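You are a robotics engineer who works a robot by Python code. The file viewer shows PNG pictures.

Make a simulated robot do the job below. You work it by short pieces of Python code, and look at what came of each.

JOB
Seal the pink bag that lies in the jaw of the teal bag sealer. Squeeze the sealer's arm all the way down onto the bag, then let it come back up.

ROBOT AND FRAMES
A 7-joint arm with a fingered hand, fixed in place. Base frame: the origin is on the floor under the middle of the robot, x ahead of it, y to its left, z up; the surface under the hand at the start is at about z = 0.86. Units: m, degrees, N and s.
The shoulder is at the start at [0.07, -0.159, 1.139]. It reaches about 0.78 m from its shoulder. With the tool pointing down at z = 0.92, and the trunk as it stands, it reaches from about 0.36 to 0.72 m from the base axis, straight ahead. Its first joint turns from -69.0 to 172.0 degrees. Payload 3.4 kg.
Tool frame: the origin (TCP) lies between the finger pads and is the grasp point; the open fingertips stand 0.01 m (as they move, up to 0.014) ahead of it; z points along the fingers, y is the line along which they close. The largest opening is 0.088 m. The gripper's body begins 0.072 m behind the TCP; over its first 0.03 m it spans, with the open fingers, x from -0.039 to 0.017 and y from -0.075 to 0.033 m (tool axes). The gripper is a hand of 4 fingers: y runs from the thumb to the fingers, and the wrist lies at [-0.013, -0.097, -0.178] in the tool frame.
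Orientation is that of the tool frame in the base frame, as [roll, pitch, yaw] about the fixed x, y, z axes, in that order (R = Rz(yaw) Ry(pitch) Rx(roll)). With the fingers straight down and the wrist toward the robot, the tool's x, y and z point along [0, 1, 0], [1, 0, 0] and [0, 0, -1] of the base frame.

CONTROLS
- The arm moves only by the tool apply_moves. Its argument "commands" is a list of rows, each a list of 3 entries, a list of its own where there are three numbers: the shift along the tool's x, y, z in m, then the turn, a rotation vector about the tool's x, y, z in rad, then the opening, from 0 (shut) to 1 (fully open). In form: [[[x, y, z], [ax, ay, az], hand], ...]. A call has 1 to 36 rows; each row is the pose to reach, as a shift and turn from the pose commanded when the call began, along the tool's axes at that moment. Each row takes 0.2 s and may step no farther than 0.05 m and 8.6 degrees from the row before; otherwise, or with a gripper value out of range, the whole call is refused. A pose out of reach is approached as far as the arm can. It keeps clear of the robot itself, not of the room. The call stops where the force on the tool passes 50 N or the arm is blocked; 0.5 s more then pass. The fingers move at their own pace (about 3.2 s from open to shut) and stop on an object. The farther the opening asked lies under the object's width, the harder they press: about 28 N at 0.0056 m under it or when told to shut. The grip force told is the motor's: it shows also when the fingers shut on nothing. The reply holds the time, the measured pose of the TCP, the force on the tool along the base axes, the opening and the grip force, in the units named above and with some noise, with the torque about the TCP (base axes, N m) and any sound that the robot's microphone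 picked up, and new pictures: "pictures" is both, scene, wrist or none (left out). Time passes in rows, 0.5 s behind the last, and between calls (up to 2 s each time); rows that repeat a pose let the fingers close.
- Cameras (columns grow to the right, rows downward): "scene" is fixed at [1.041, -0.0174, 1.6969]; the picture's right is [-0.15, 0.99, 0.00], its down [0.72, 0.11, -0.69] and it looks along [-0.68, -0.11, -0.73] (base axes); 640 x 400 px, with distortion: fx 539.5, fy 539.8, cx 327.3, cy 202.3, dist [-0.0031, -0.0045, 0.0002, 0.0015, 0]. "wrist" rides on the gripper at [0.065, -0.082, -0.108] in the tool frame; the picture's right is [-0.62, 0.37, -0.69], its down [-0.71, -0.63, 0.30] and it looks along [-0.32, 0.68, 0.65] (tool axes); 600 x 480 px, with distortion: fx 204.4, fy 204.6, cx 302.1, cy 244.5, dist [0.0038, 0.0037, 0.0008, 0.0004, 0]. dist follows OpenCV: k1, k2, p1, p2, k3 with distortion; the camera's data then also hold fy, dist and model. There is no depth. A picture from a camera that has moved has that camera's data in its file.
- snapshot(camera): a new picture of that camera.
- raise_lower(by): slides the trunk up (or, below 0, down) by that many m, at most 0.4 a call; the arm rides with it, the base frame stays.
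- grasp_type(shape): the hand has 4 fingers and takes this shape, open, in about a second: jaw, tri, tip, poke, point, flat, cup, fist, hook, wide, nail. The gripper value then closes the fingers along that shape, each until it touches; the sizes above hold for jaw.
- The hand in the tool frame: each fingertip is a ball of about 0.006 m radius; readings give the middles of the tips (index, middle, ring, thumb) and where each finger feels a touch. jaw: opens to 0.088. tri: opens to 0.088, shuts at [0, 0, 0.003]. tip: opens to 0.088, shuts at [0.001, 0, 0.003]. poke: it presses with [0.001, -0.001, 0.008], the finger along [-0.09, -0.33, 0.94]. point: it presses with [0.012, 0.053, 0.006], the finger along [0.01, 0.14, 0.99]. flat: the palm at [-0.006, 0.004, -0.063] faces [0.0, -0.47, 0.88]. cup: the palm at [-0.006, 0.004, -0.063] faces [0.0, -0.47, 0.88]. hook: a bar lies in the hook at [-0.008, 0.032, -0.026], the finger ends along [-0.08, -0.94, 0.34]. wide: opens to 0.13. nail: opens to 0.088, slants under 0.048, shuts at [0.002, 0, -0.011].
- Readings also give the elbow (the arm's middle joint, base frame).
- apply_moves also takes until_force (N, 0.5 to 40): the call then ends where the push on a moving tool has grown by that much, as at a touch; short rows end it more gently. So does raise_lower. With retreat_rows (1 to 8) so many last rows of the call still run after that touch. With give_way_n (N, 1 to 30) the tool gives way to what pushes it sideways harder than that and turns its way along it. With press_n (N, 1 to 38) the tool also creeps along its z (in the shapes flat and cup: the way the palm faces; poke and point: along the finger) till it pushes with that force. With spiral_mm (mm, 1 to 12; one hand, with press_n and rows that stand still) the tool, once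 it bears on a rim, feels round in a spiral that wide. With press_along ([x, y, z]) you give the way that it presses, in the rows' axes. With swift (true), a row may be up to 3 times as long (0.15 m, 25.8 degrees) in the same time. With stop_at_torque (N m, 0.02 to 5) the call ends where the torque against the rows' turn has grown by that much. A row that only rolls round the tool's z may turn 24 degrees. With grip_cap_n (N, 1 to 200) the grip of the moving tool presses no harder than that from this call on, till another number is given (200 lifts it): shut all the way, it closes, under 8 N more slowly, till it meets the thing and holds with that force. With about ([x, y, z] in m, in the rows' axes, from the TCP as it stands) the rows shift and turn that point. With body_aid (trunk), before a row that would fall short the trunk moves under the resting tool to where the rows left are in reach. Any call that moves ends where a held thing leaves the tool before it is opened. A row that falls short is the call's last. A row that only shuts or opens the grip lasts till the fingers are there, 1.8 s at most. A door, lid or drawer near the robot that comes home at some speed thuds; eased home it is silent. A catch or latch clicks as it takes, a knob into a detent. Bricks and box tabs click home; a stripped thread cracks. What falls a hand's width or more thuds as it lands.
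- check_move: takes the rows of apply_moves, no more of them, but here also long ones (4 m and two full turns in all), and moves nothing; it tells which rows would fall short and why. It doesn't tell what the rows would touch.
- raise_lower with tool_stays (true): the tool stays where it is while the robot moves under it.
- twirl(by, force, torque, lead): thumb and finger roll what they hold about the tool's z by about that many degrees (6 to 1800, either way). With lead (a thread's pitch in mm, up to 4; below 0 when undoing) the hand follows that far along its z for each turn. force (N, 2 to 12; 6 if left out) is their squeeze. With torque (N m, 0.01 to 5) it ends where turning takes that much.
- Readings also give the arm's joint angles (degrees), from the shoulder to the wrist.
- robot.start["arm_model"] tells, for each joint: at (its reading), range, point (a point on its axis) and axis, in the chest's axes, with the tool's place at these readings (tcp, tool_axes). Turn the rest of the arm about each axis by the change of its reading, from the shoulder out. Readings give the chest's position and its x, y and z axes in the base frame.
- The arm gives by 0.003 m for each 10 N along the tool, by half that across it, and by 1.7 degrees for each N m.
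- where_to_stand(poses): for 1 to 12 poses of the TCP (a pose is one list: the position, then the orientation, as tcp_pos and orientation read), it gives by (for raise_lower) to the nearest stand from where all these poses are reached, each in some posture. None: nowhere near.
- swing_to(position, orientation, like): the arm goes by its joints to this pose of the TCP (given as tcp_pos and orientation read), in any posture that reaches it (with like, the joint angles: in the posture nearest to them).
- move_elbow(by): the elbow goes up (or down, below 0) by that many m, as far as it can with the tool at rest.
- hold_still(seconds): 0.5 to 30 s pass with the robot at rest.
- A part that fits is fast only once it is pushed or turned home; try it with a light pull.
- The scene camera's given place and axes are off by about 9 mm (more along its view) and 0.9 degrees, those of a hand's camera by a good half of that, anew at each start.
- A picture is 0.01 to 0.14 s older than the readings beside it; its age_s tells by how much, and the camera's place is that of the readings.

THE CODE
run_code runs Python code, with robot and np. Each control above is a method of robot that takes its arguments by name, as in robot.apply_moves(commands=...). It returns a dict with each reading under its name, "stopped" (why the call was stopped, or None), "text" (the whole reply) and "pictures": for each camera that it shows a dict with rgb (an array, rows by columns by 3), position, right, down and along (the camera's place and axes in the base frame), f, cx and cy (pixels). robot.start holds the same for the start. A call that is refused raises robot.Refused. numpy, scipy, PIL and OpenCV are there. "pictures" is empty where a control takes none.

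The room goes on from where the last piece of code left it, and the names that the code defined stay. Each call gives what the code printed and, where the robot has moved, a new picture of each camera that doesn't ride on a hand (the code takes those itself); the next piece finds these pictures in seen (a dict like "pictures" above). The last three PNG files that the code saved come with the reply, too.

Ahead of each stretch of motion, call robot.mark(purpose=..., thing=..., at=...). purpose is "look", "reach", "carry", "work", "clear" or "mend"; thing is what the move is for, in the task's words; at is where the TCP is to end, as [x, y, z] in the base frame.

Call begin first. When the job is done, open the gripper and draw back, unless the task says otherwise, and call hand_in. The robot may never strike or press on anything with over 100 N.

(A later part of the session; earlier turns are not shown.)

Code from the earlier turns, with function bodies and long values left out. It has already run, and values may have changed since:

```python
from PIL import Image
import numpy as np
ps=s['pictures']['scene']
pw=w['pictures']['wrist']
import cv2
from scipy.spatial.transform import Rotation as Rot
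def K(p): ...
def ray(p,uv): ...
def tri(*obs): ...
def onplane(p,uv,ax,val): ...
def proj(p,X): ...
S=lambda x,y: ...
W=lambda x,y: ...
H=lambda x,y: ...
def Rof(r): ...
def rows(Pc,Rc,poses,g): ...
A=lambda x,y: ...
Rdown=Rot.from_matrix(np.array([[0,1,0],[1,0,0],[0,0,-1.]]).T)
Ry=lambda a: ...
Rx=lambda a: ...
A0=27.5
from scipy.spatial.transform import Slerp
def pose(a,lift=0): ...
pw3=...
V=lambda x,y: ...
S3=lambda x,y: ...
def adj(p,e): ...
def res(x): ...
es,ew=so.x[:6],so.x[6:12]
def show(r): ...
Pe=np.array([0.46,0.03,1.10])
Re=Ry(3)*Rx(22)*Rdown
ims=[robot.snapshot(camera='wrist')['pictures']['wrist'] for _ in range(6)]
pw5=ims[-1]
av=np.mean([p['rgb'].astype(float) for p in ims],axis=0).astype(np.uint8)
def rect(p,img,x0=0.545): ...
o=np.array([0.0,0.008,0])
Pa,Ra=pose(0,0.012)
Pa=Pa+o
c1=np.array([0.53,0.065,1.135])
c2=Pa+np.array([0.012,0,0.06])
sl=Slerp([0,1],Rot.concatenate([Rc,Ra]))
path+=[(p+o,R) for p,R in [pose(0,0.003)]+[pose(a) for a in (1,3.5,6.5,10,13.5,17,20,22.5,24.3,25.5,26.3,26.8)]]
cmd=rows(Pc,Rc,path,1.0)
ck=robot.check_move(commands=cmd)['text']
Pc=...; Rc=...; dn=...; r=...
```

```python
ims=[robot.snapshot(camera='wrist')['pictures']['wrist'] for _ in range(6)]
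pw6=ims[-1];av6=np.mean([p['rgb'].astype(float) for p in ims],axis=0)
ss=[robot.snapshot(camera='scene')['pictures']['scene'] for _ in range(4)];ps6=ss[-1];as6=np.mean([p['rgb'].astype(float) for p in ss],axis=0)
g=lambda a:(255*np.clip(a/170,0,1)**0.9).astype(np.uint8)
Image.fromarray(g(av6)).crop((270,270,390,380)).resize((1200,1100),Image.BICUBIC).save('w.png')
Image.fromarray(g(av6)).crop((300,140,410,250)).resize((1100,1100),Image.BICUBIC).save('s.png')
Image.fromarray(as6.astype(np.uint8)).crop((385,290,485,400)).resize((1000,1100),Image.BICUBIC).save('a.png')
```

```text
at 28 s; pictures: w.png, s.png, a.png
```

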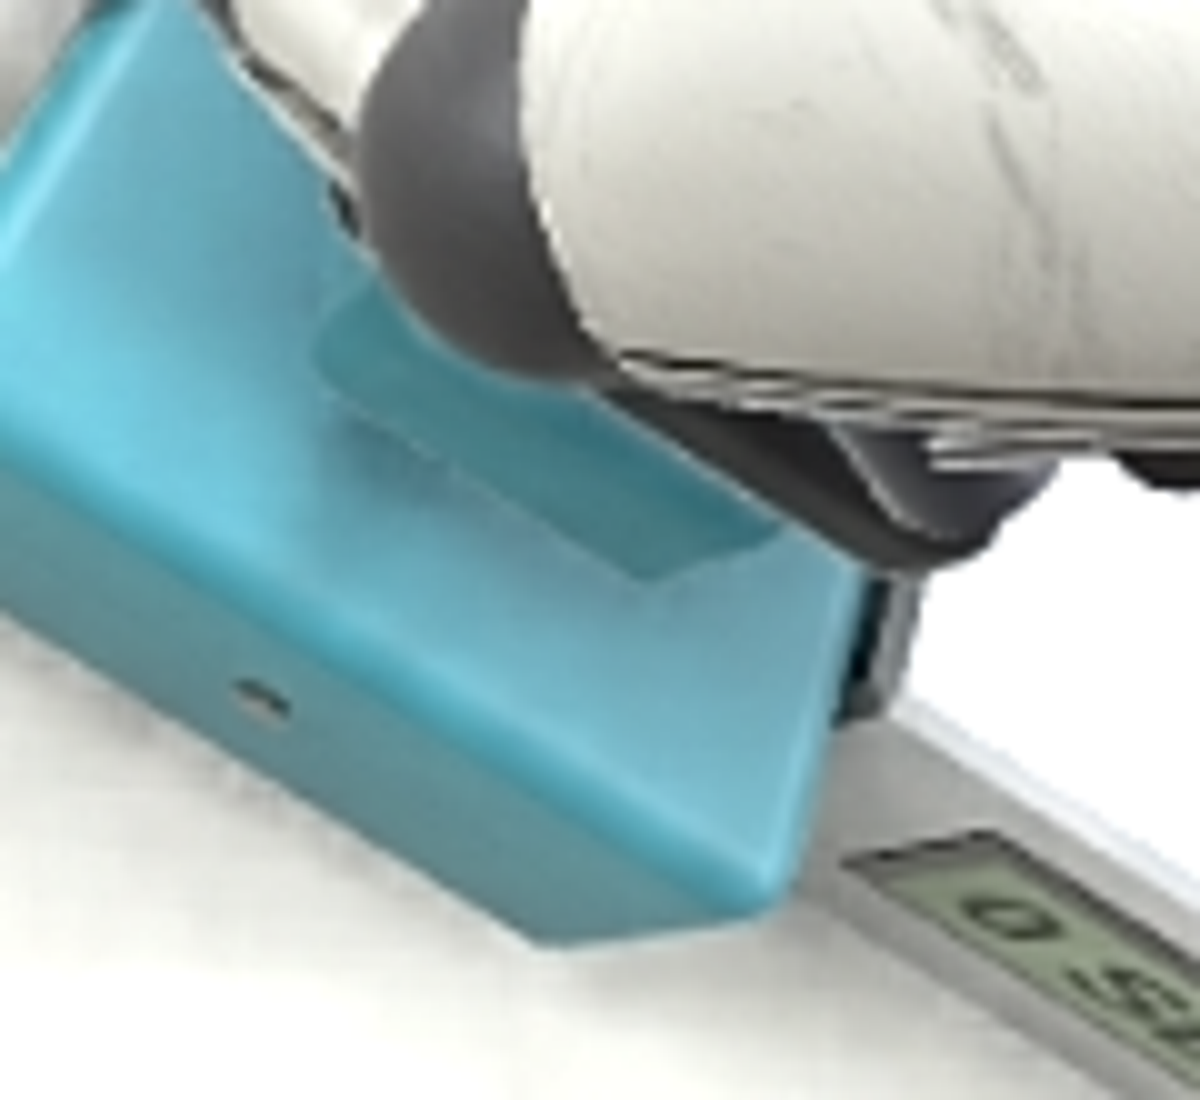

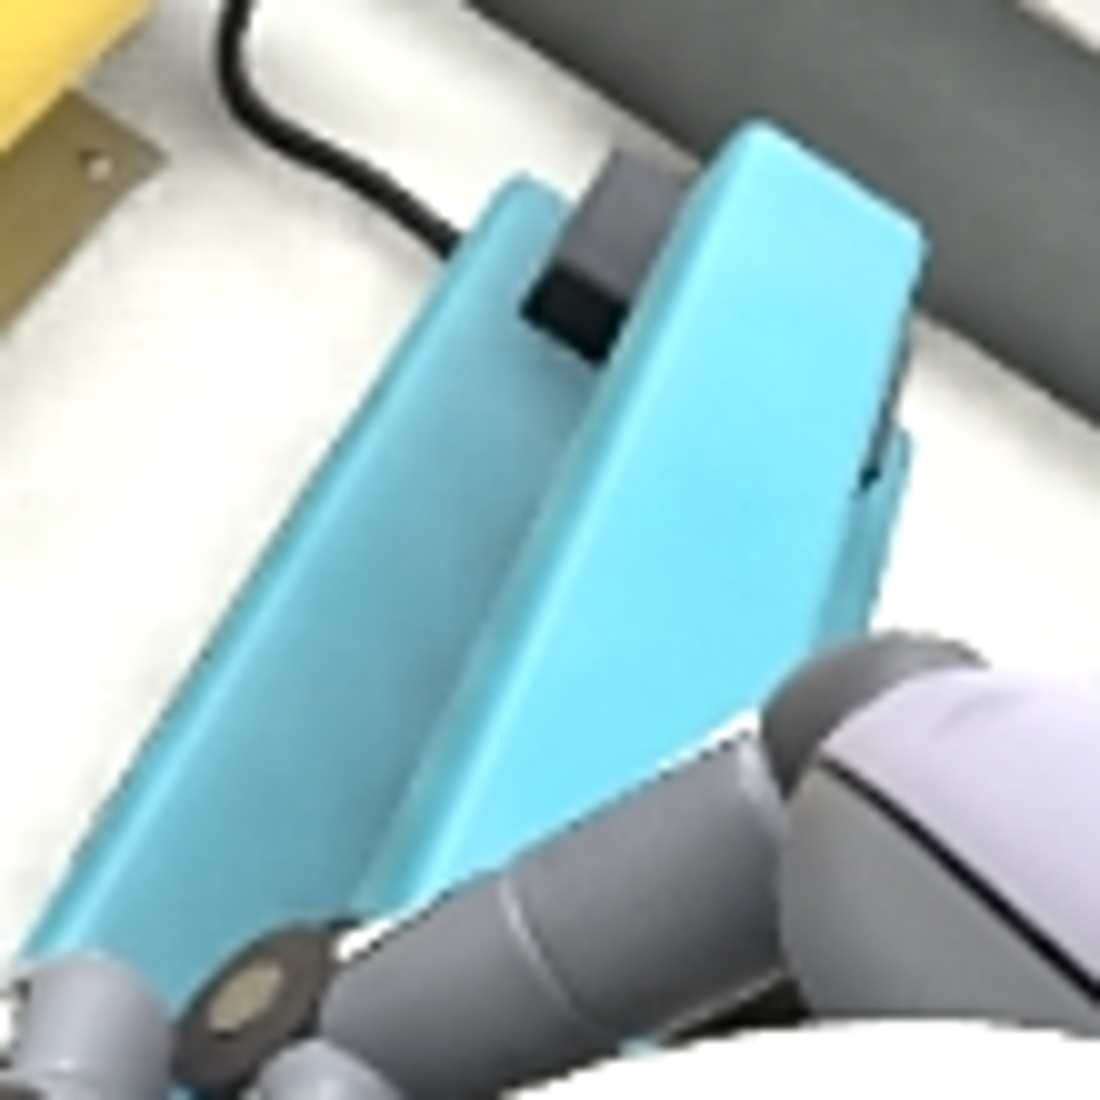

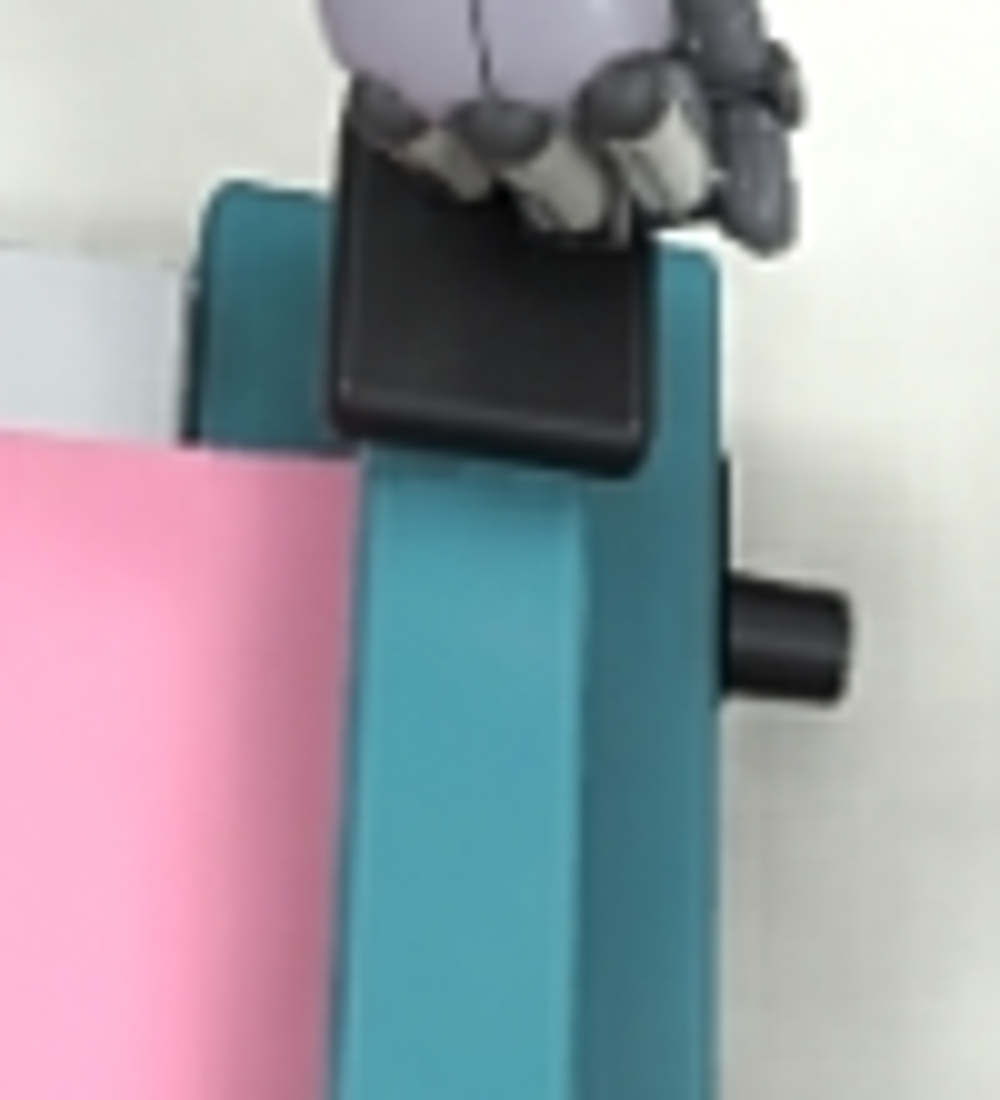

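```python
def rect_y(p,img,y0):
    q=adj(p,ew);xs=0.50+np.arange(1400)/4000;zs=1.10-np.arange(1000)/4000
    X,Z=np.meshgrid(xs,zs);uv=proj(q,np.c_[X.ravel(),np.full(X.size,y0),Z.ravel()]).reshape(1000,1400,2).astype(np.float32)
    im=cv2.remap(img,uv[...,0],uv[...,1],cv2.INTER_CUBIC)
    return im
Image.fromarray(rect_y(pw,pw['rgb'],0.065)).save('a.png')
U=lambda x,y:(215+x/7-.5,165+y/7-.5)
q0,q3,q5,q6=[adj(p,ew) for p in (pw,pw3,pw5,pw6)]
print('arm front bottom R',tri((q3,V(515,868)),(q5,U(615,380))))
print('arm front bottom L',tri((q3,V(337,770)),(q5,U(464,283))))
print('bar front bottom R',tri((q0,W(45,347)),(q5,U(553,381))))
print('strip R',tri((q0,W(50,678)),(q5,U(322,762)),(q3,V(274,878))))
print('pad R',tri((q0,W(135,278)),(q5,U(745,252)),(q3,V(662,795))))
print('pink',tri((q0,W(133,619)),(q5,U(347,636)),(q3,V(290,740))))
```

```text
arm front bottom R (array([0.5639, 0.0551, 1.0485]), [0.0005, 0.0005])
arm front bottom L (array([0.5631, 0.0854, 1.0485]), [0.0001, 0.0001])
bar front bottom R (array([0.5679, 0.0647, 1.0357]), [0.0001, 0.0001])
strip R (array([0.5458, 0.0649, 0.9114]), [0.0001, 0.0004, 0.0005])
pad R (array([0.5784, 0.0489, 1.0741]), [0.0004, 0.0002, 0.0005])
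pink (array([0.5768, 0.0777, 0.9133]), [0.0003, 0.0002, 0.0004])
at 28 s; pictures: a.png
```

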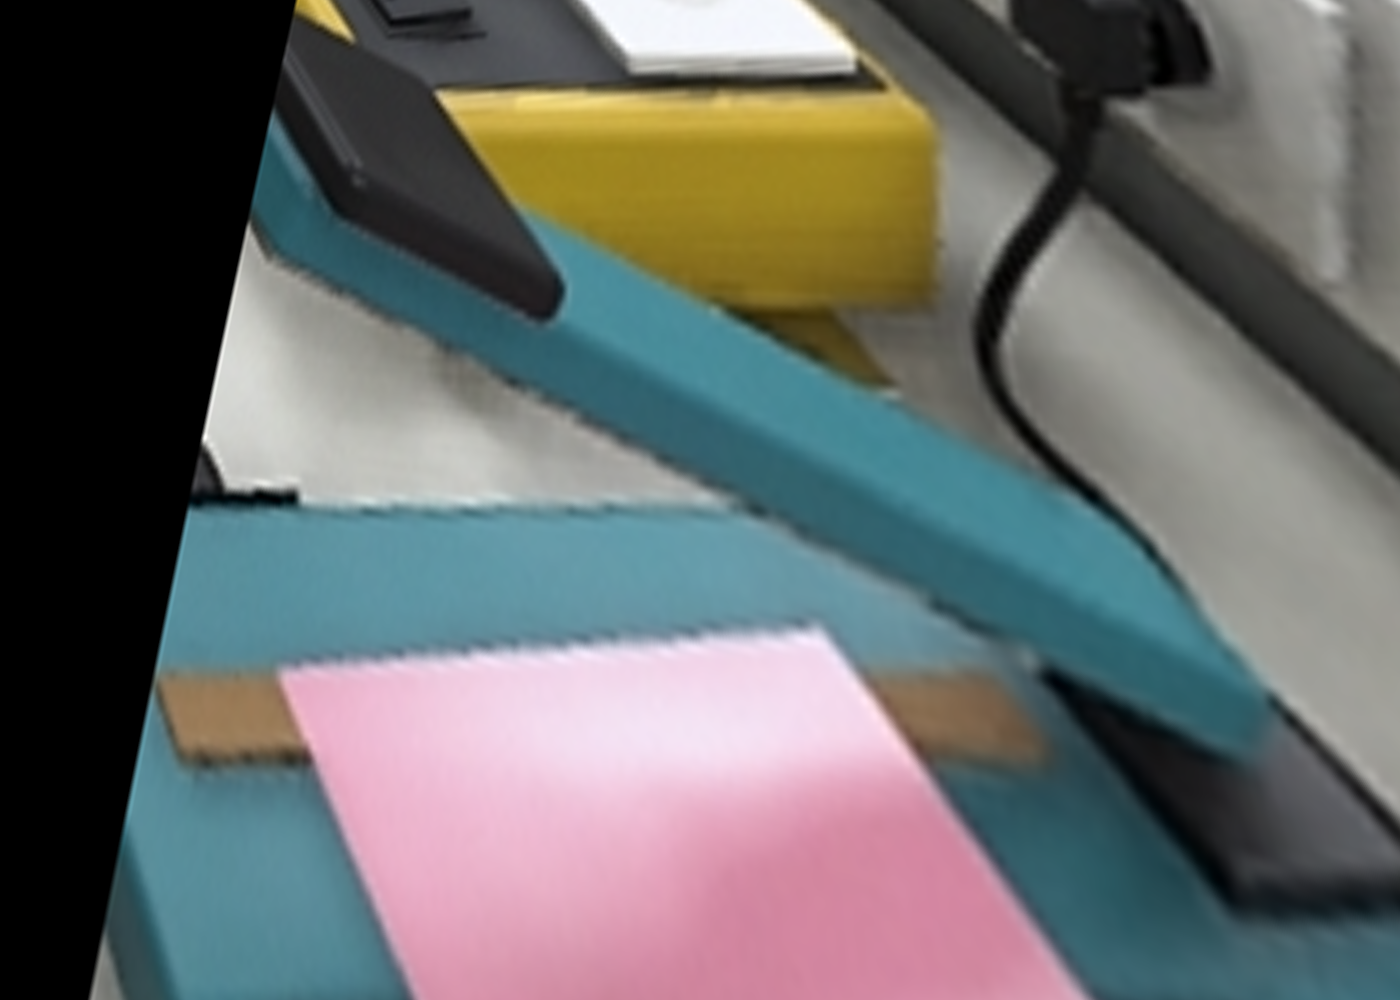

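```python
r=robot.hold_still(seconds=4);print(r['text'])
p=robot.snapshot(camera='wrist')['pictures']['wrist']
Image.fromarray(p['rgb']).crop((150,130,470,430)).resize((1120,1050),Image.BICUBIC).save('w.png')
```

```text
time: 31.5
tcp_pos: [0.543, 0.0973, 0.9443]
orientation: [-176.0, -23.1, 88.7]
wrist_force: [3.9, 2.8, 31.9]
mean force: [4.07, 3.36, 32.34]
moment: [-1.14, -0.39, 0.24]
opening: 0.0
grasp_force: 0.0
shape: fist
fingertips: [[0.005, -0.0043, -0.0481], [-0.0082, -0.0062, -0.048], [-0.0213, -0.0089, -0.0532], [0.0173, 0.0141, -0.0172]]
touch: [-, -, [-0.0259, 0.0143, -0.0253], -]
joint angles: [129.4, -0.1, 32.9, 95.4, -96.4, -14.5, 113.1]
elbow: [0.3024, -0.1427, 1.2994]
trunk travel left (down, up): [-0.761, 0.079]
chest position: [-0.0029, -0.0017, 1.1385]
chest axes: [[1.0, 0.0, 0.0028], [0.0, 1.0, 0.0003], [-0.0028, -0.0003, 1.0]]
at 32 s; pictures: scene, w.png
```

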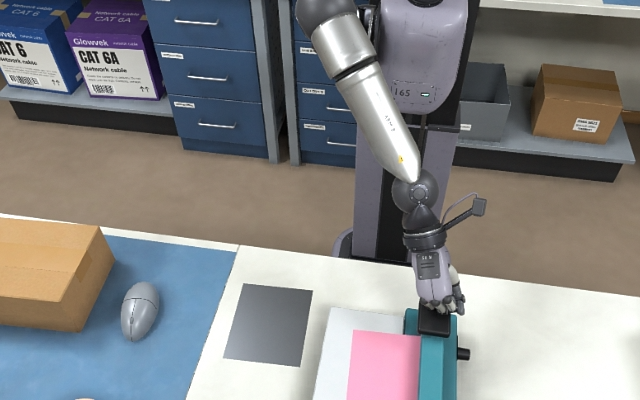

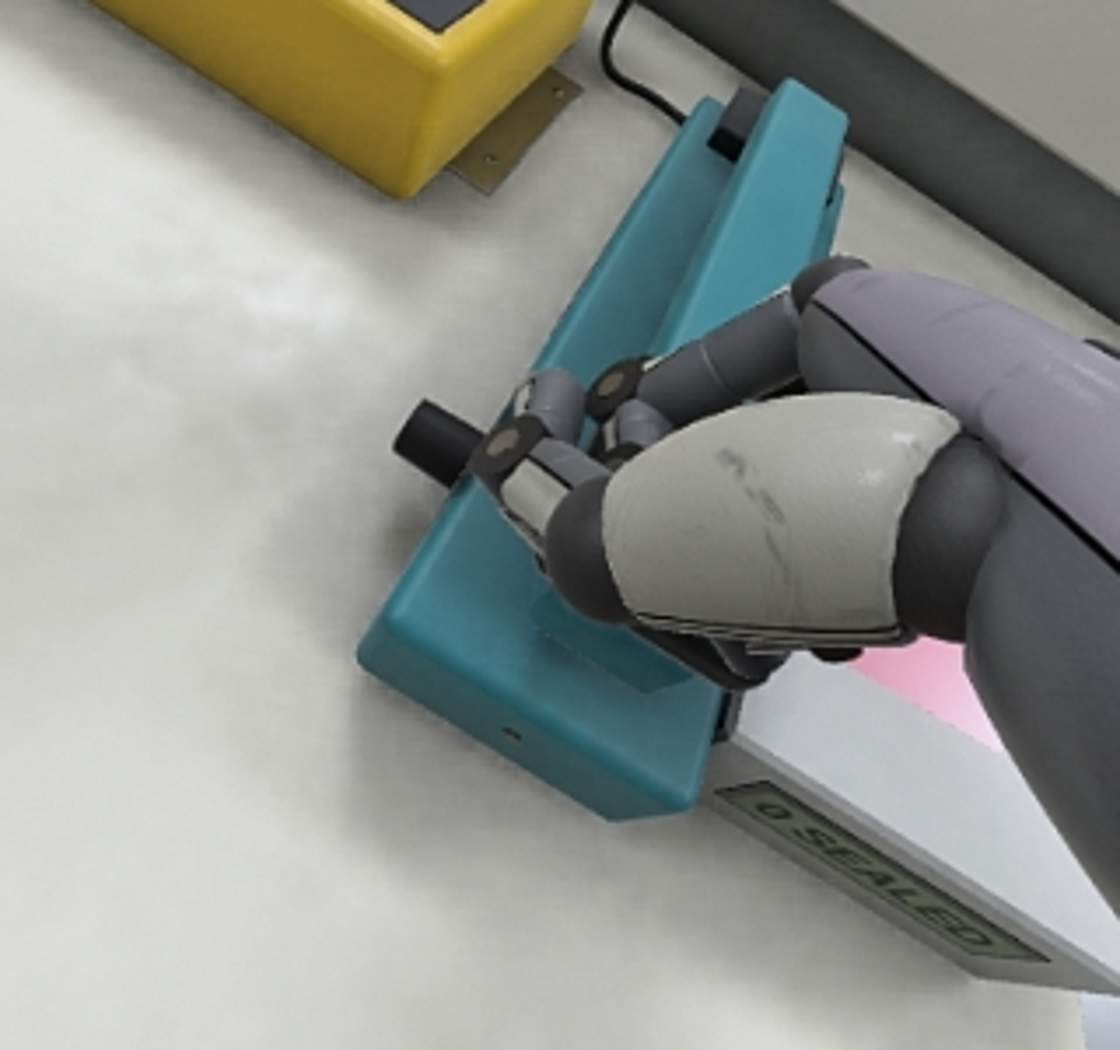

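```python
d=np.array(dn)
r=robot.apply_moves(commands=[[list(map(float,d*s_)),[0,0,0],1.0] for s_ in (0.001,0.002,0.003,0.0038,0.0038,0.0038,0.0038)],pictures='both');print(r['text'])
show(r)
```

```text
time: 33.0
tcp_pos: [0.5428, 0.0973, 0.944]
orientation: [-176.6, -22.8, 88.8]
wrist_force: [4.0, 3.2, 39.2]
mean force: [4.52, 2.95, 38.42]
moment: [-1.34, -0.52, 0.18]
opening: 0.0
grasp_force: 0.0
shape: fist
fingertips: [[0.005, -0.0043, -0.0481], [-0.0082, -0.0062, -0.048], [-0.0213, -0.0089, -0.0532], [0.0173, 0.0141, -0.0172]]
touch: [-, -, [-0.0258, 0.0142, -0.0243], -]
joint angles: [129.4, -0.4, 32.8, 95.3, -97.7, -14.7, 114.3]
elbow: [0.3002, -0.1375, 1.2965]
joints allow a turn about the tool's z of: [100.0, -120.0]
trunk travel left (down, up): [-0.761, 0.079]
chest position: [-0.0038, -0.0007, 1.1383]
chest axes: [[1.0, 0.0, 0.0039], [0.0, 1.0, 0.0005], [-0.0039, -0.0005, 1.0]]
at 33 s; pictures: scene, w.png, a.png
```

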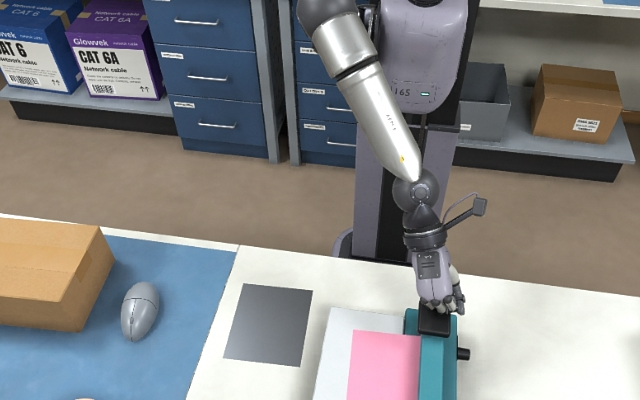

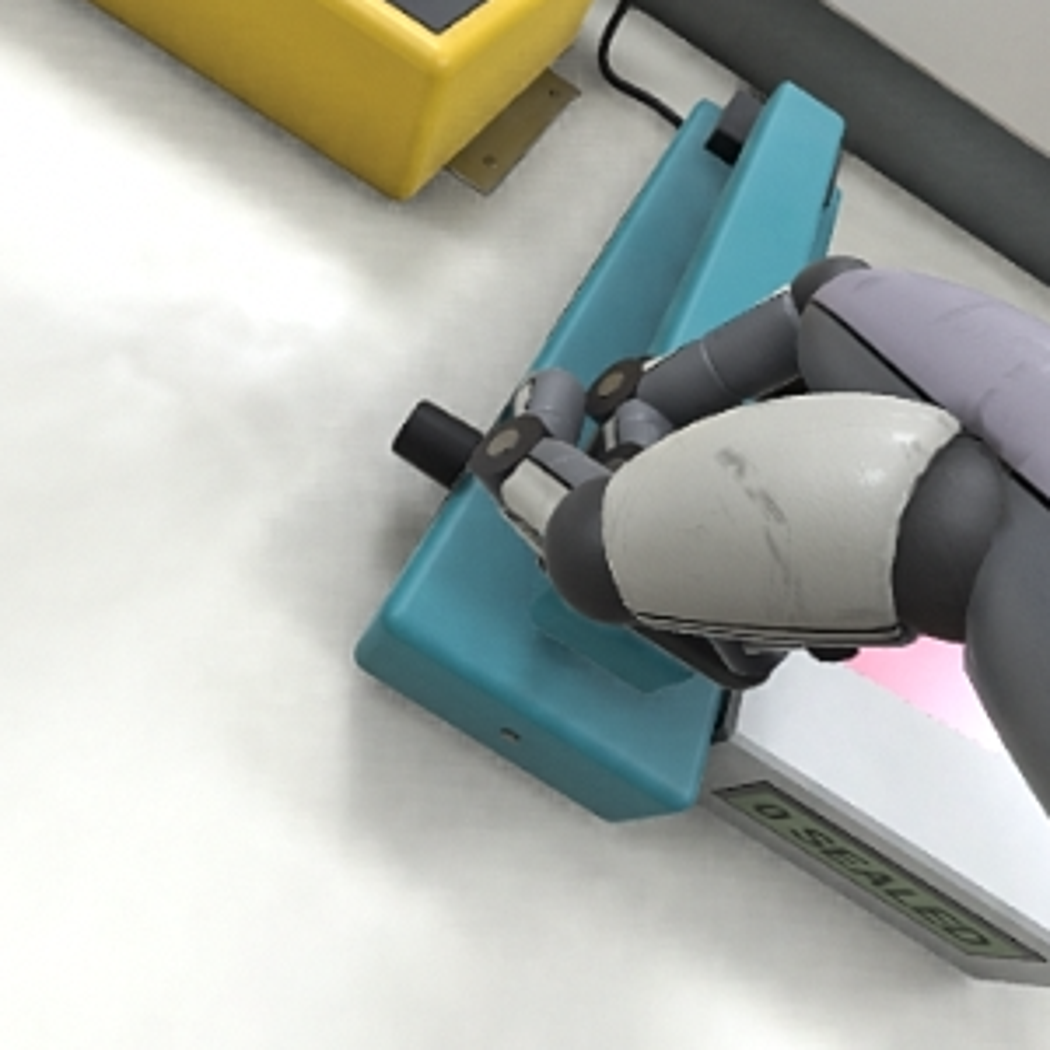

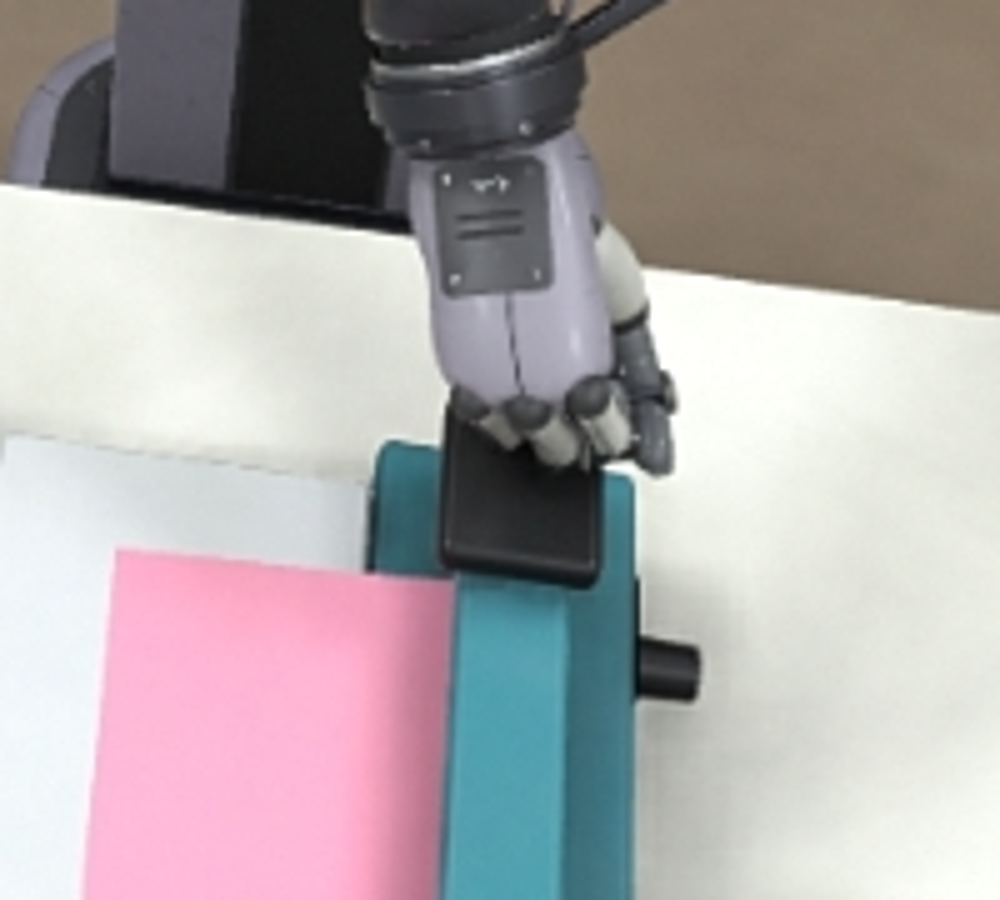

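```python
Pc=np.array([0.5423,0.1005,0.927])
o=np.array([0.0,0.008,0])
path=[(Pc+np.array([0,0,h]),Rc) for h in (0.005,0.013)]+[(p+o,R) for p,R in [pose(a) for a in (25.3,22.5,19.5,16.3,13,10,7,4,1.5,-0.5)]+[pose(-0.5,l) for l in (0.008,0.02)]]
Pa,Ra=path[-1];Pe=np.array([0.46,0.03,1.09])
c1=Pa+np.array([0.012,0,0.06]);c2=np.array([0.53,0.065,1.135]);sl=Slerp([0,1],Rot.concatenate([Ra,Re]))
for t in (0.1,0.22,0.36,0.5,0.64,0.77,0.88,0.96,1.0):
    path.append(((1-t)**3*Pa+3*t*(1-t)**2*c1+3*t*t*(1-t)*c2+t**3*Pe,sl(t)))
cmd=rows(Pc,Rc,path,1.0);ck=robot.check_move(commands=cmd)['text'];print(ck)
if ck.startswith('every'):
    robot.mark(purpose='clear',thing="the sealer's arm",at=list(map(float,Pe)))
    r=robot.apply_moves(commands=cmd,pictures='both');print(r['text']);Pc,Rc=path[-1]
    ims=[robot.snapshot(camera='wrist')['pictures']['wrist'] for _ in range(6)]
    pw7=ims[-1];av7=np.mean([p['rgb'].astype(float) for p in ims],axis=0).astype(np.uint8)
    Image.fromarray(rect(pw7,av7)).save('a.png')
    Image.fromarray(av7).crop((215,160,365,335)).resize((1050,1225),Image.BICUBIC).save('w.png')
```

```text
every row is in reach
fingertips at the last pose, as now bent (base frame): [[0.458, 0.016, 1.135], [0.456, 0.004, 1.13], [0.454, -0.01, 1.13], [0.476, 0.038, 1.11]]
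time: 38.2
tcp_pos: [0.4598, 0.0279, 1.0879]
orientation: [-176.2, -21.7, 88.9]
wrist_force: [0.2, 0.9, -0.2]
moment: [0.05, -0.04, 0.02]
opening: 0.0
grasp_force: 0.0
shape: fist
fingertips: [[0.005, -0.0043, -0.0481], [-0.0082, -0.0062, -0.048], [-0.0199, -0.0075, -0.0526], [0.0173, 0.0141, -0.0172]]
joint angles: [151.8, 27.7, 45.0, 118.5, -76.0, -35.0, 87.5]
elbow: [0.2104, -0.2747, 1.356]
joints allow a turn about the tool's z of: [160.0, -220.0]
trunk travel left (down, up): [-0.761, 0.079]
chest position: [0.0011, -0.0016, 1.138]
chest axes: [[1.0, 0.0, -0.0004], [0.0, 1.0, 0.0009], [0.0004, -0.0009, 1.0]]
at 38 s; pictures: scene, a.png, w.png
```

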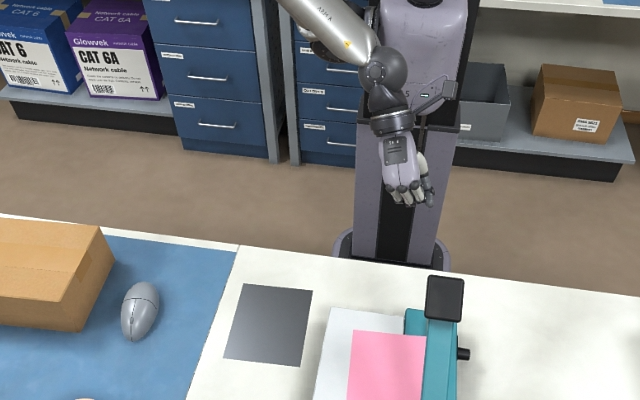

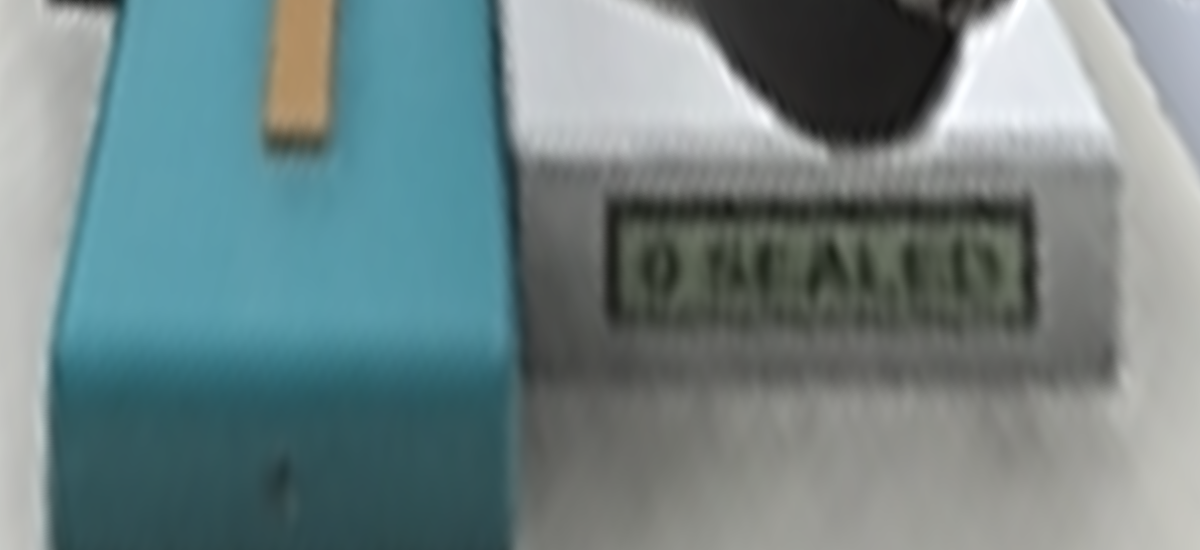

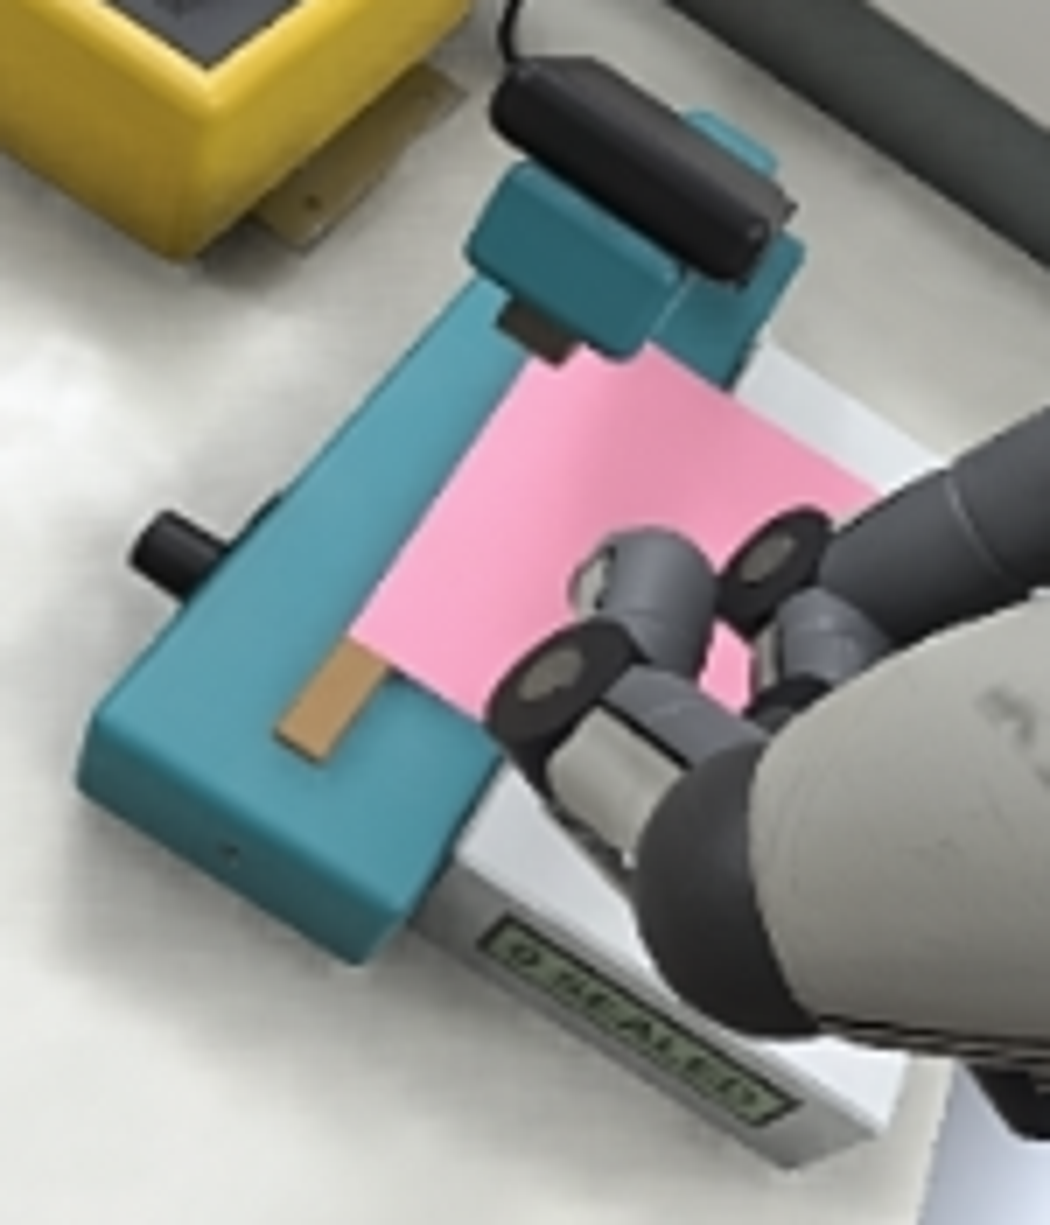

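```python
robot.mark(purpose='clear',thing="the sealer's arm",at=list(map(float,r['tcp_pos'])))
r=robot.grasp_type(shape='jaw');print(r['text'])
pe=robot.snapshot(camera='scene')['pictures']['scene'];we=robot.snapshot(camera='wrist')['pictures']['wrist']
Image.fromarray(np.vstack([ps['rgb'][200:],pe['rgb'][200:]])).resize((1280,800),Image.BICUBIC).save('a.png')
Image.fromarray(we['rgb']).crop((150,130,450,430)).resize((1050,1050),Image.BICUBIC).save('w.png')
```

```text
time: 39.1
tcp_pos: [0.4599, 0.0278, 1.0878]
orientation: [-176.1, -21.8, 88.9]
wrist_force: [-0.2, 0.5, -0.4]
moment: [0.02, -0.06, 0.0]
opening: 0.0811
grasp_force: 0.1
shape: jaw
fingertips: [[0.0052, 0.0459, 0.0035], [-0.0093, 0.0425, 0.0042], [-0.0221, 0.0449, 0.0016], [0.0017, -0.0472, 0.0023]]
joint angles: [151.7, 27.7, 45.0, 118.4, -75.9, -35.0, 87.4]
elbow: [0.2138, -0.2686, 1.357]
trunk travel left (down, up): [-0.761, 0.079]
chest position: [0.0011, -0.0016, 1.138]
chest axes: [[1.0, 0.0, -0.0004], [0.0, 1.0, 0.0009], [0.0004, -0.0009, 1.0]]
at 39 s; pictures: scene, a.png, w.png
```

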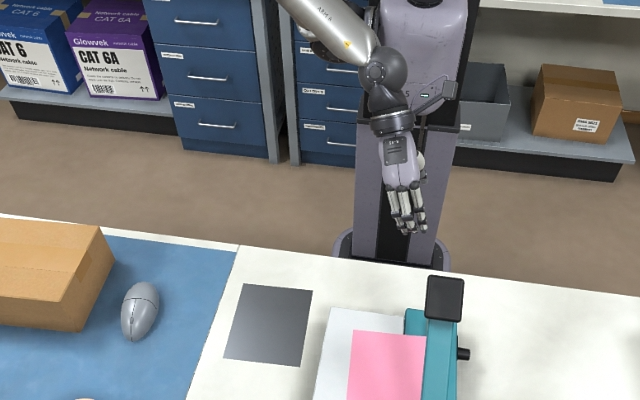

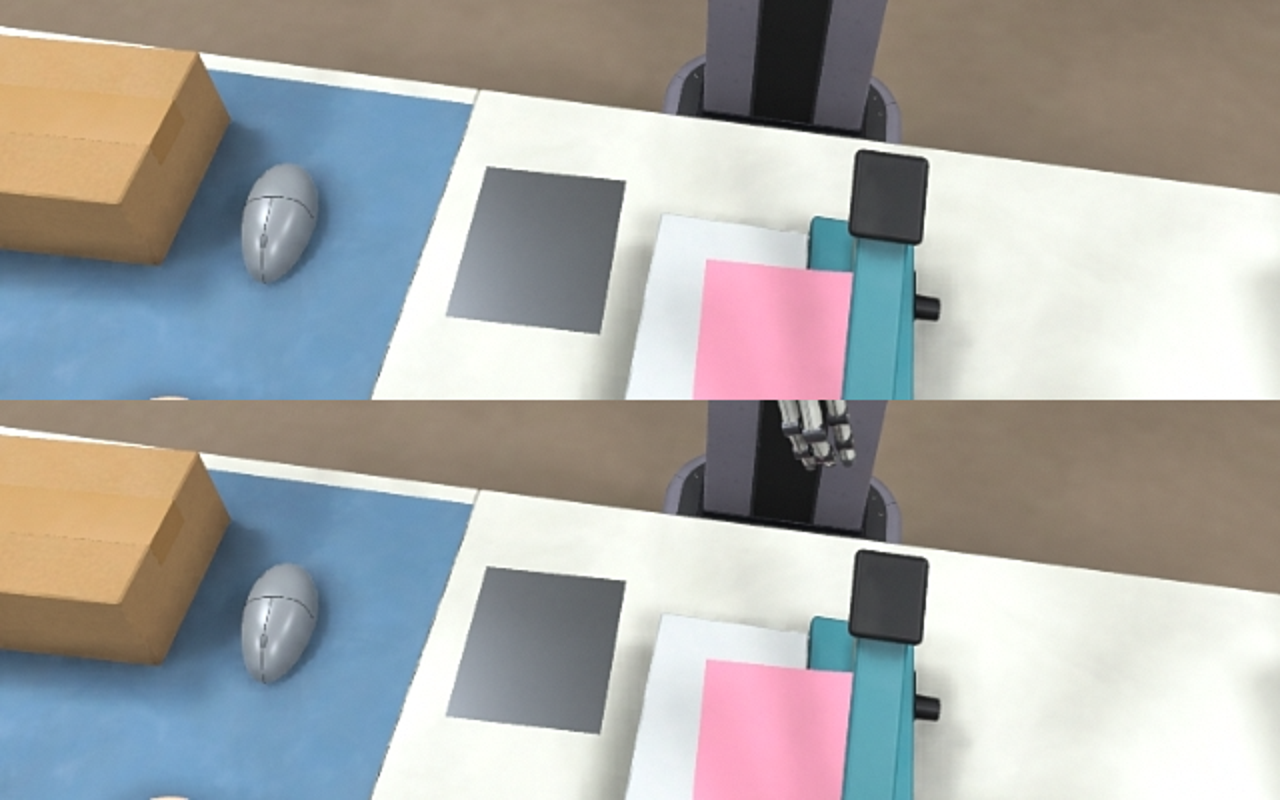

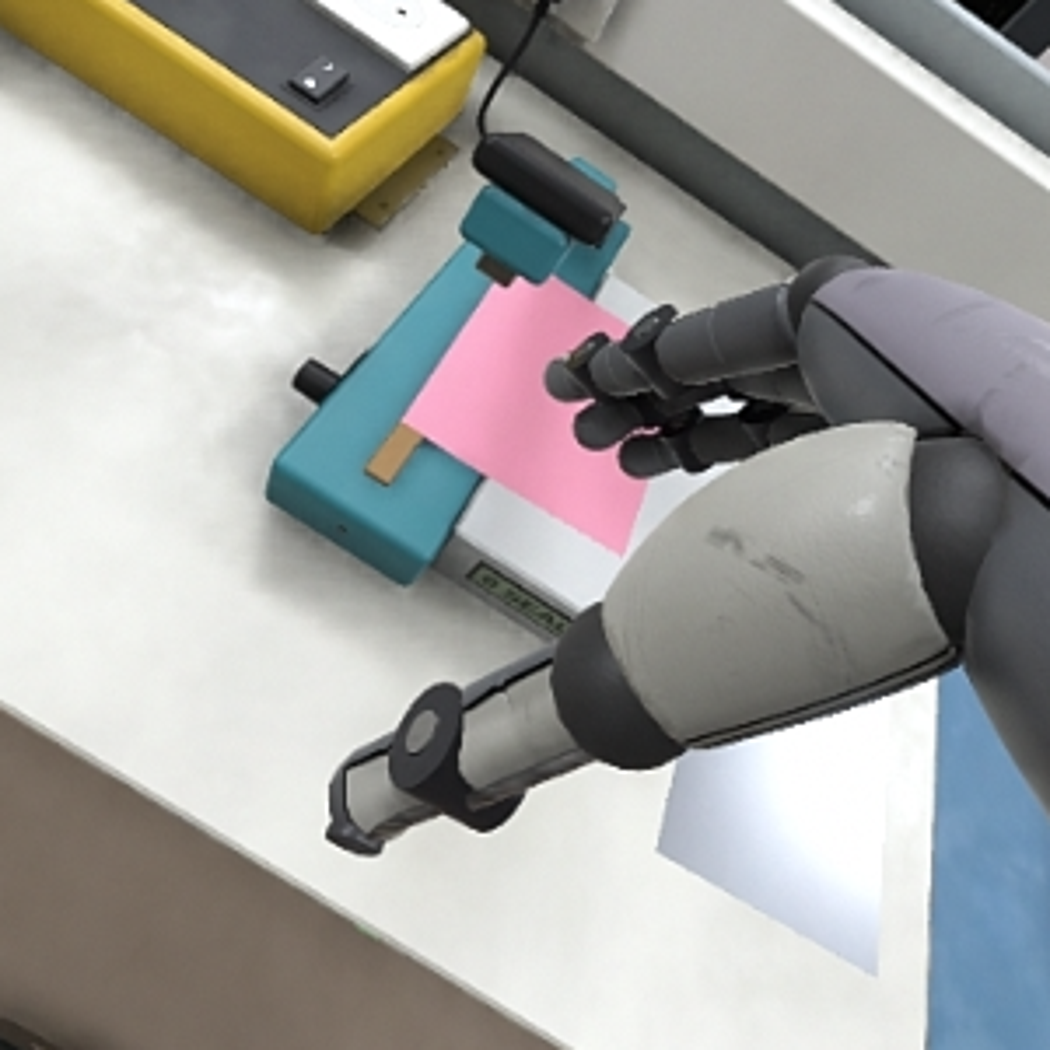

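Request:
hand_in()

```text
Handed in.
```

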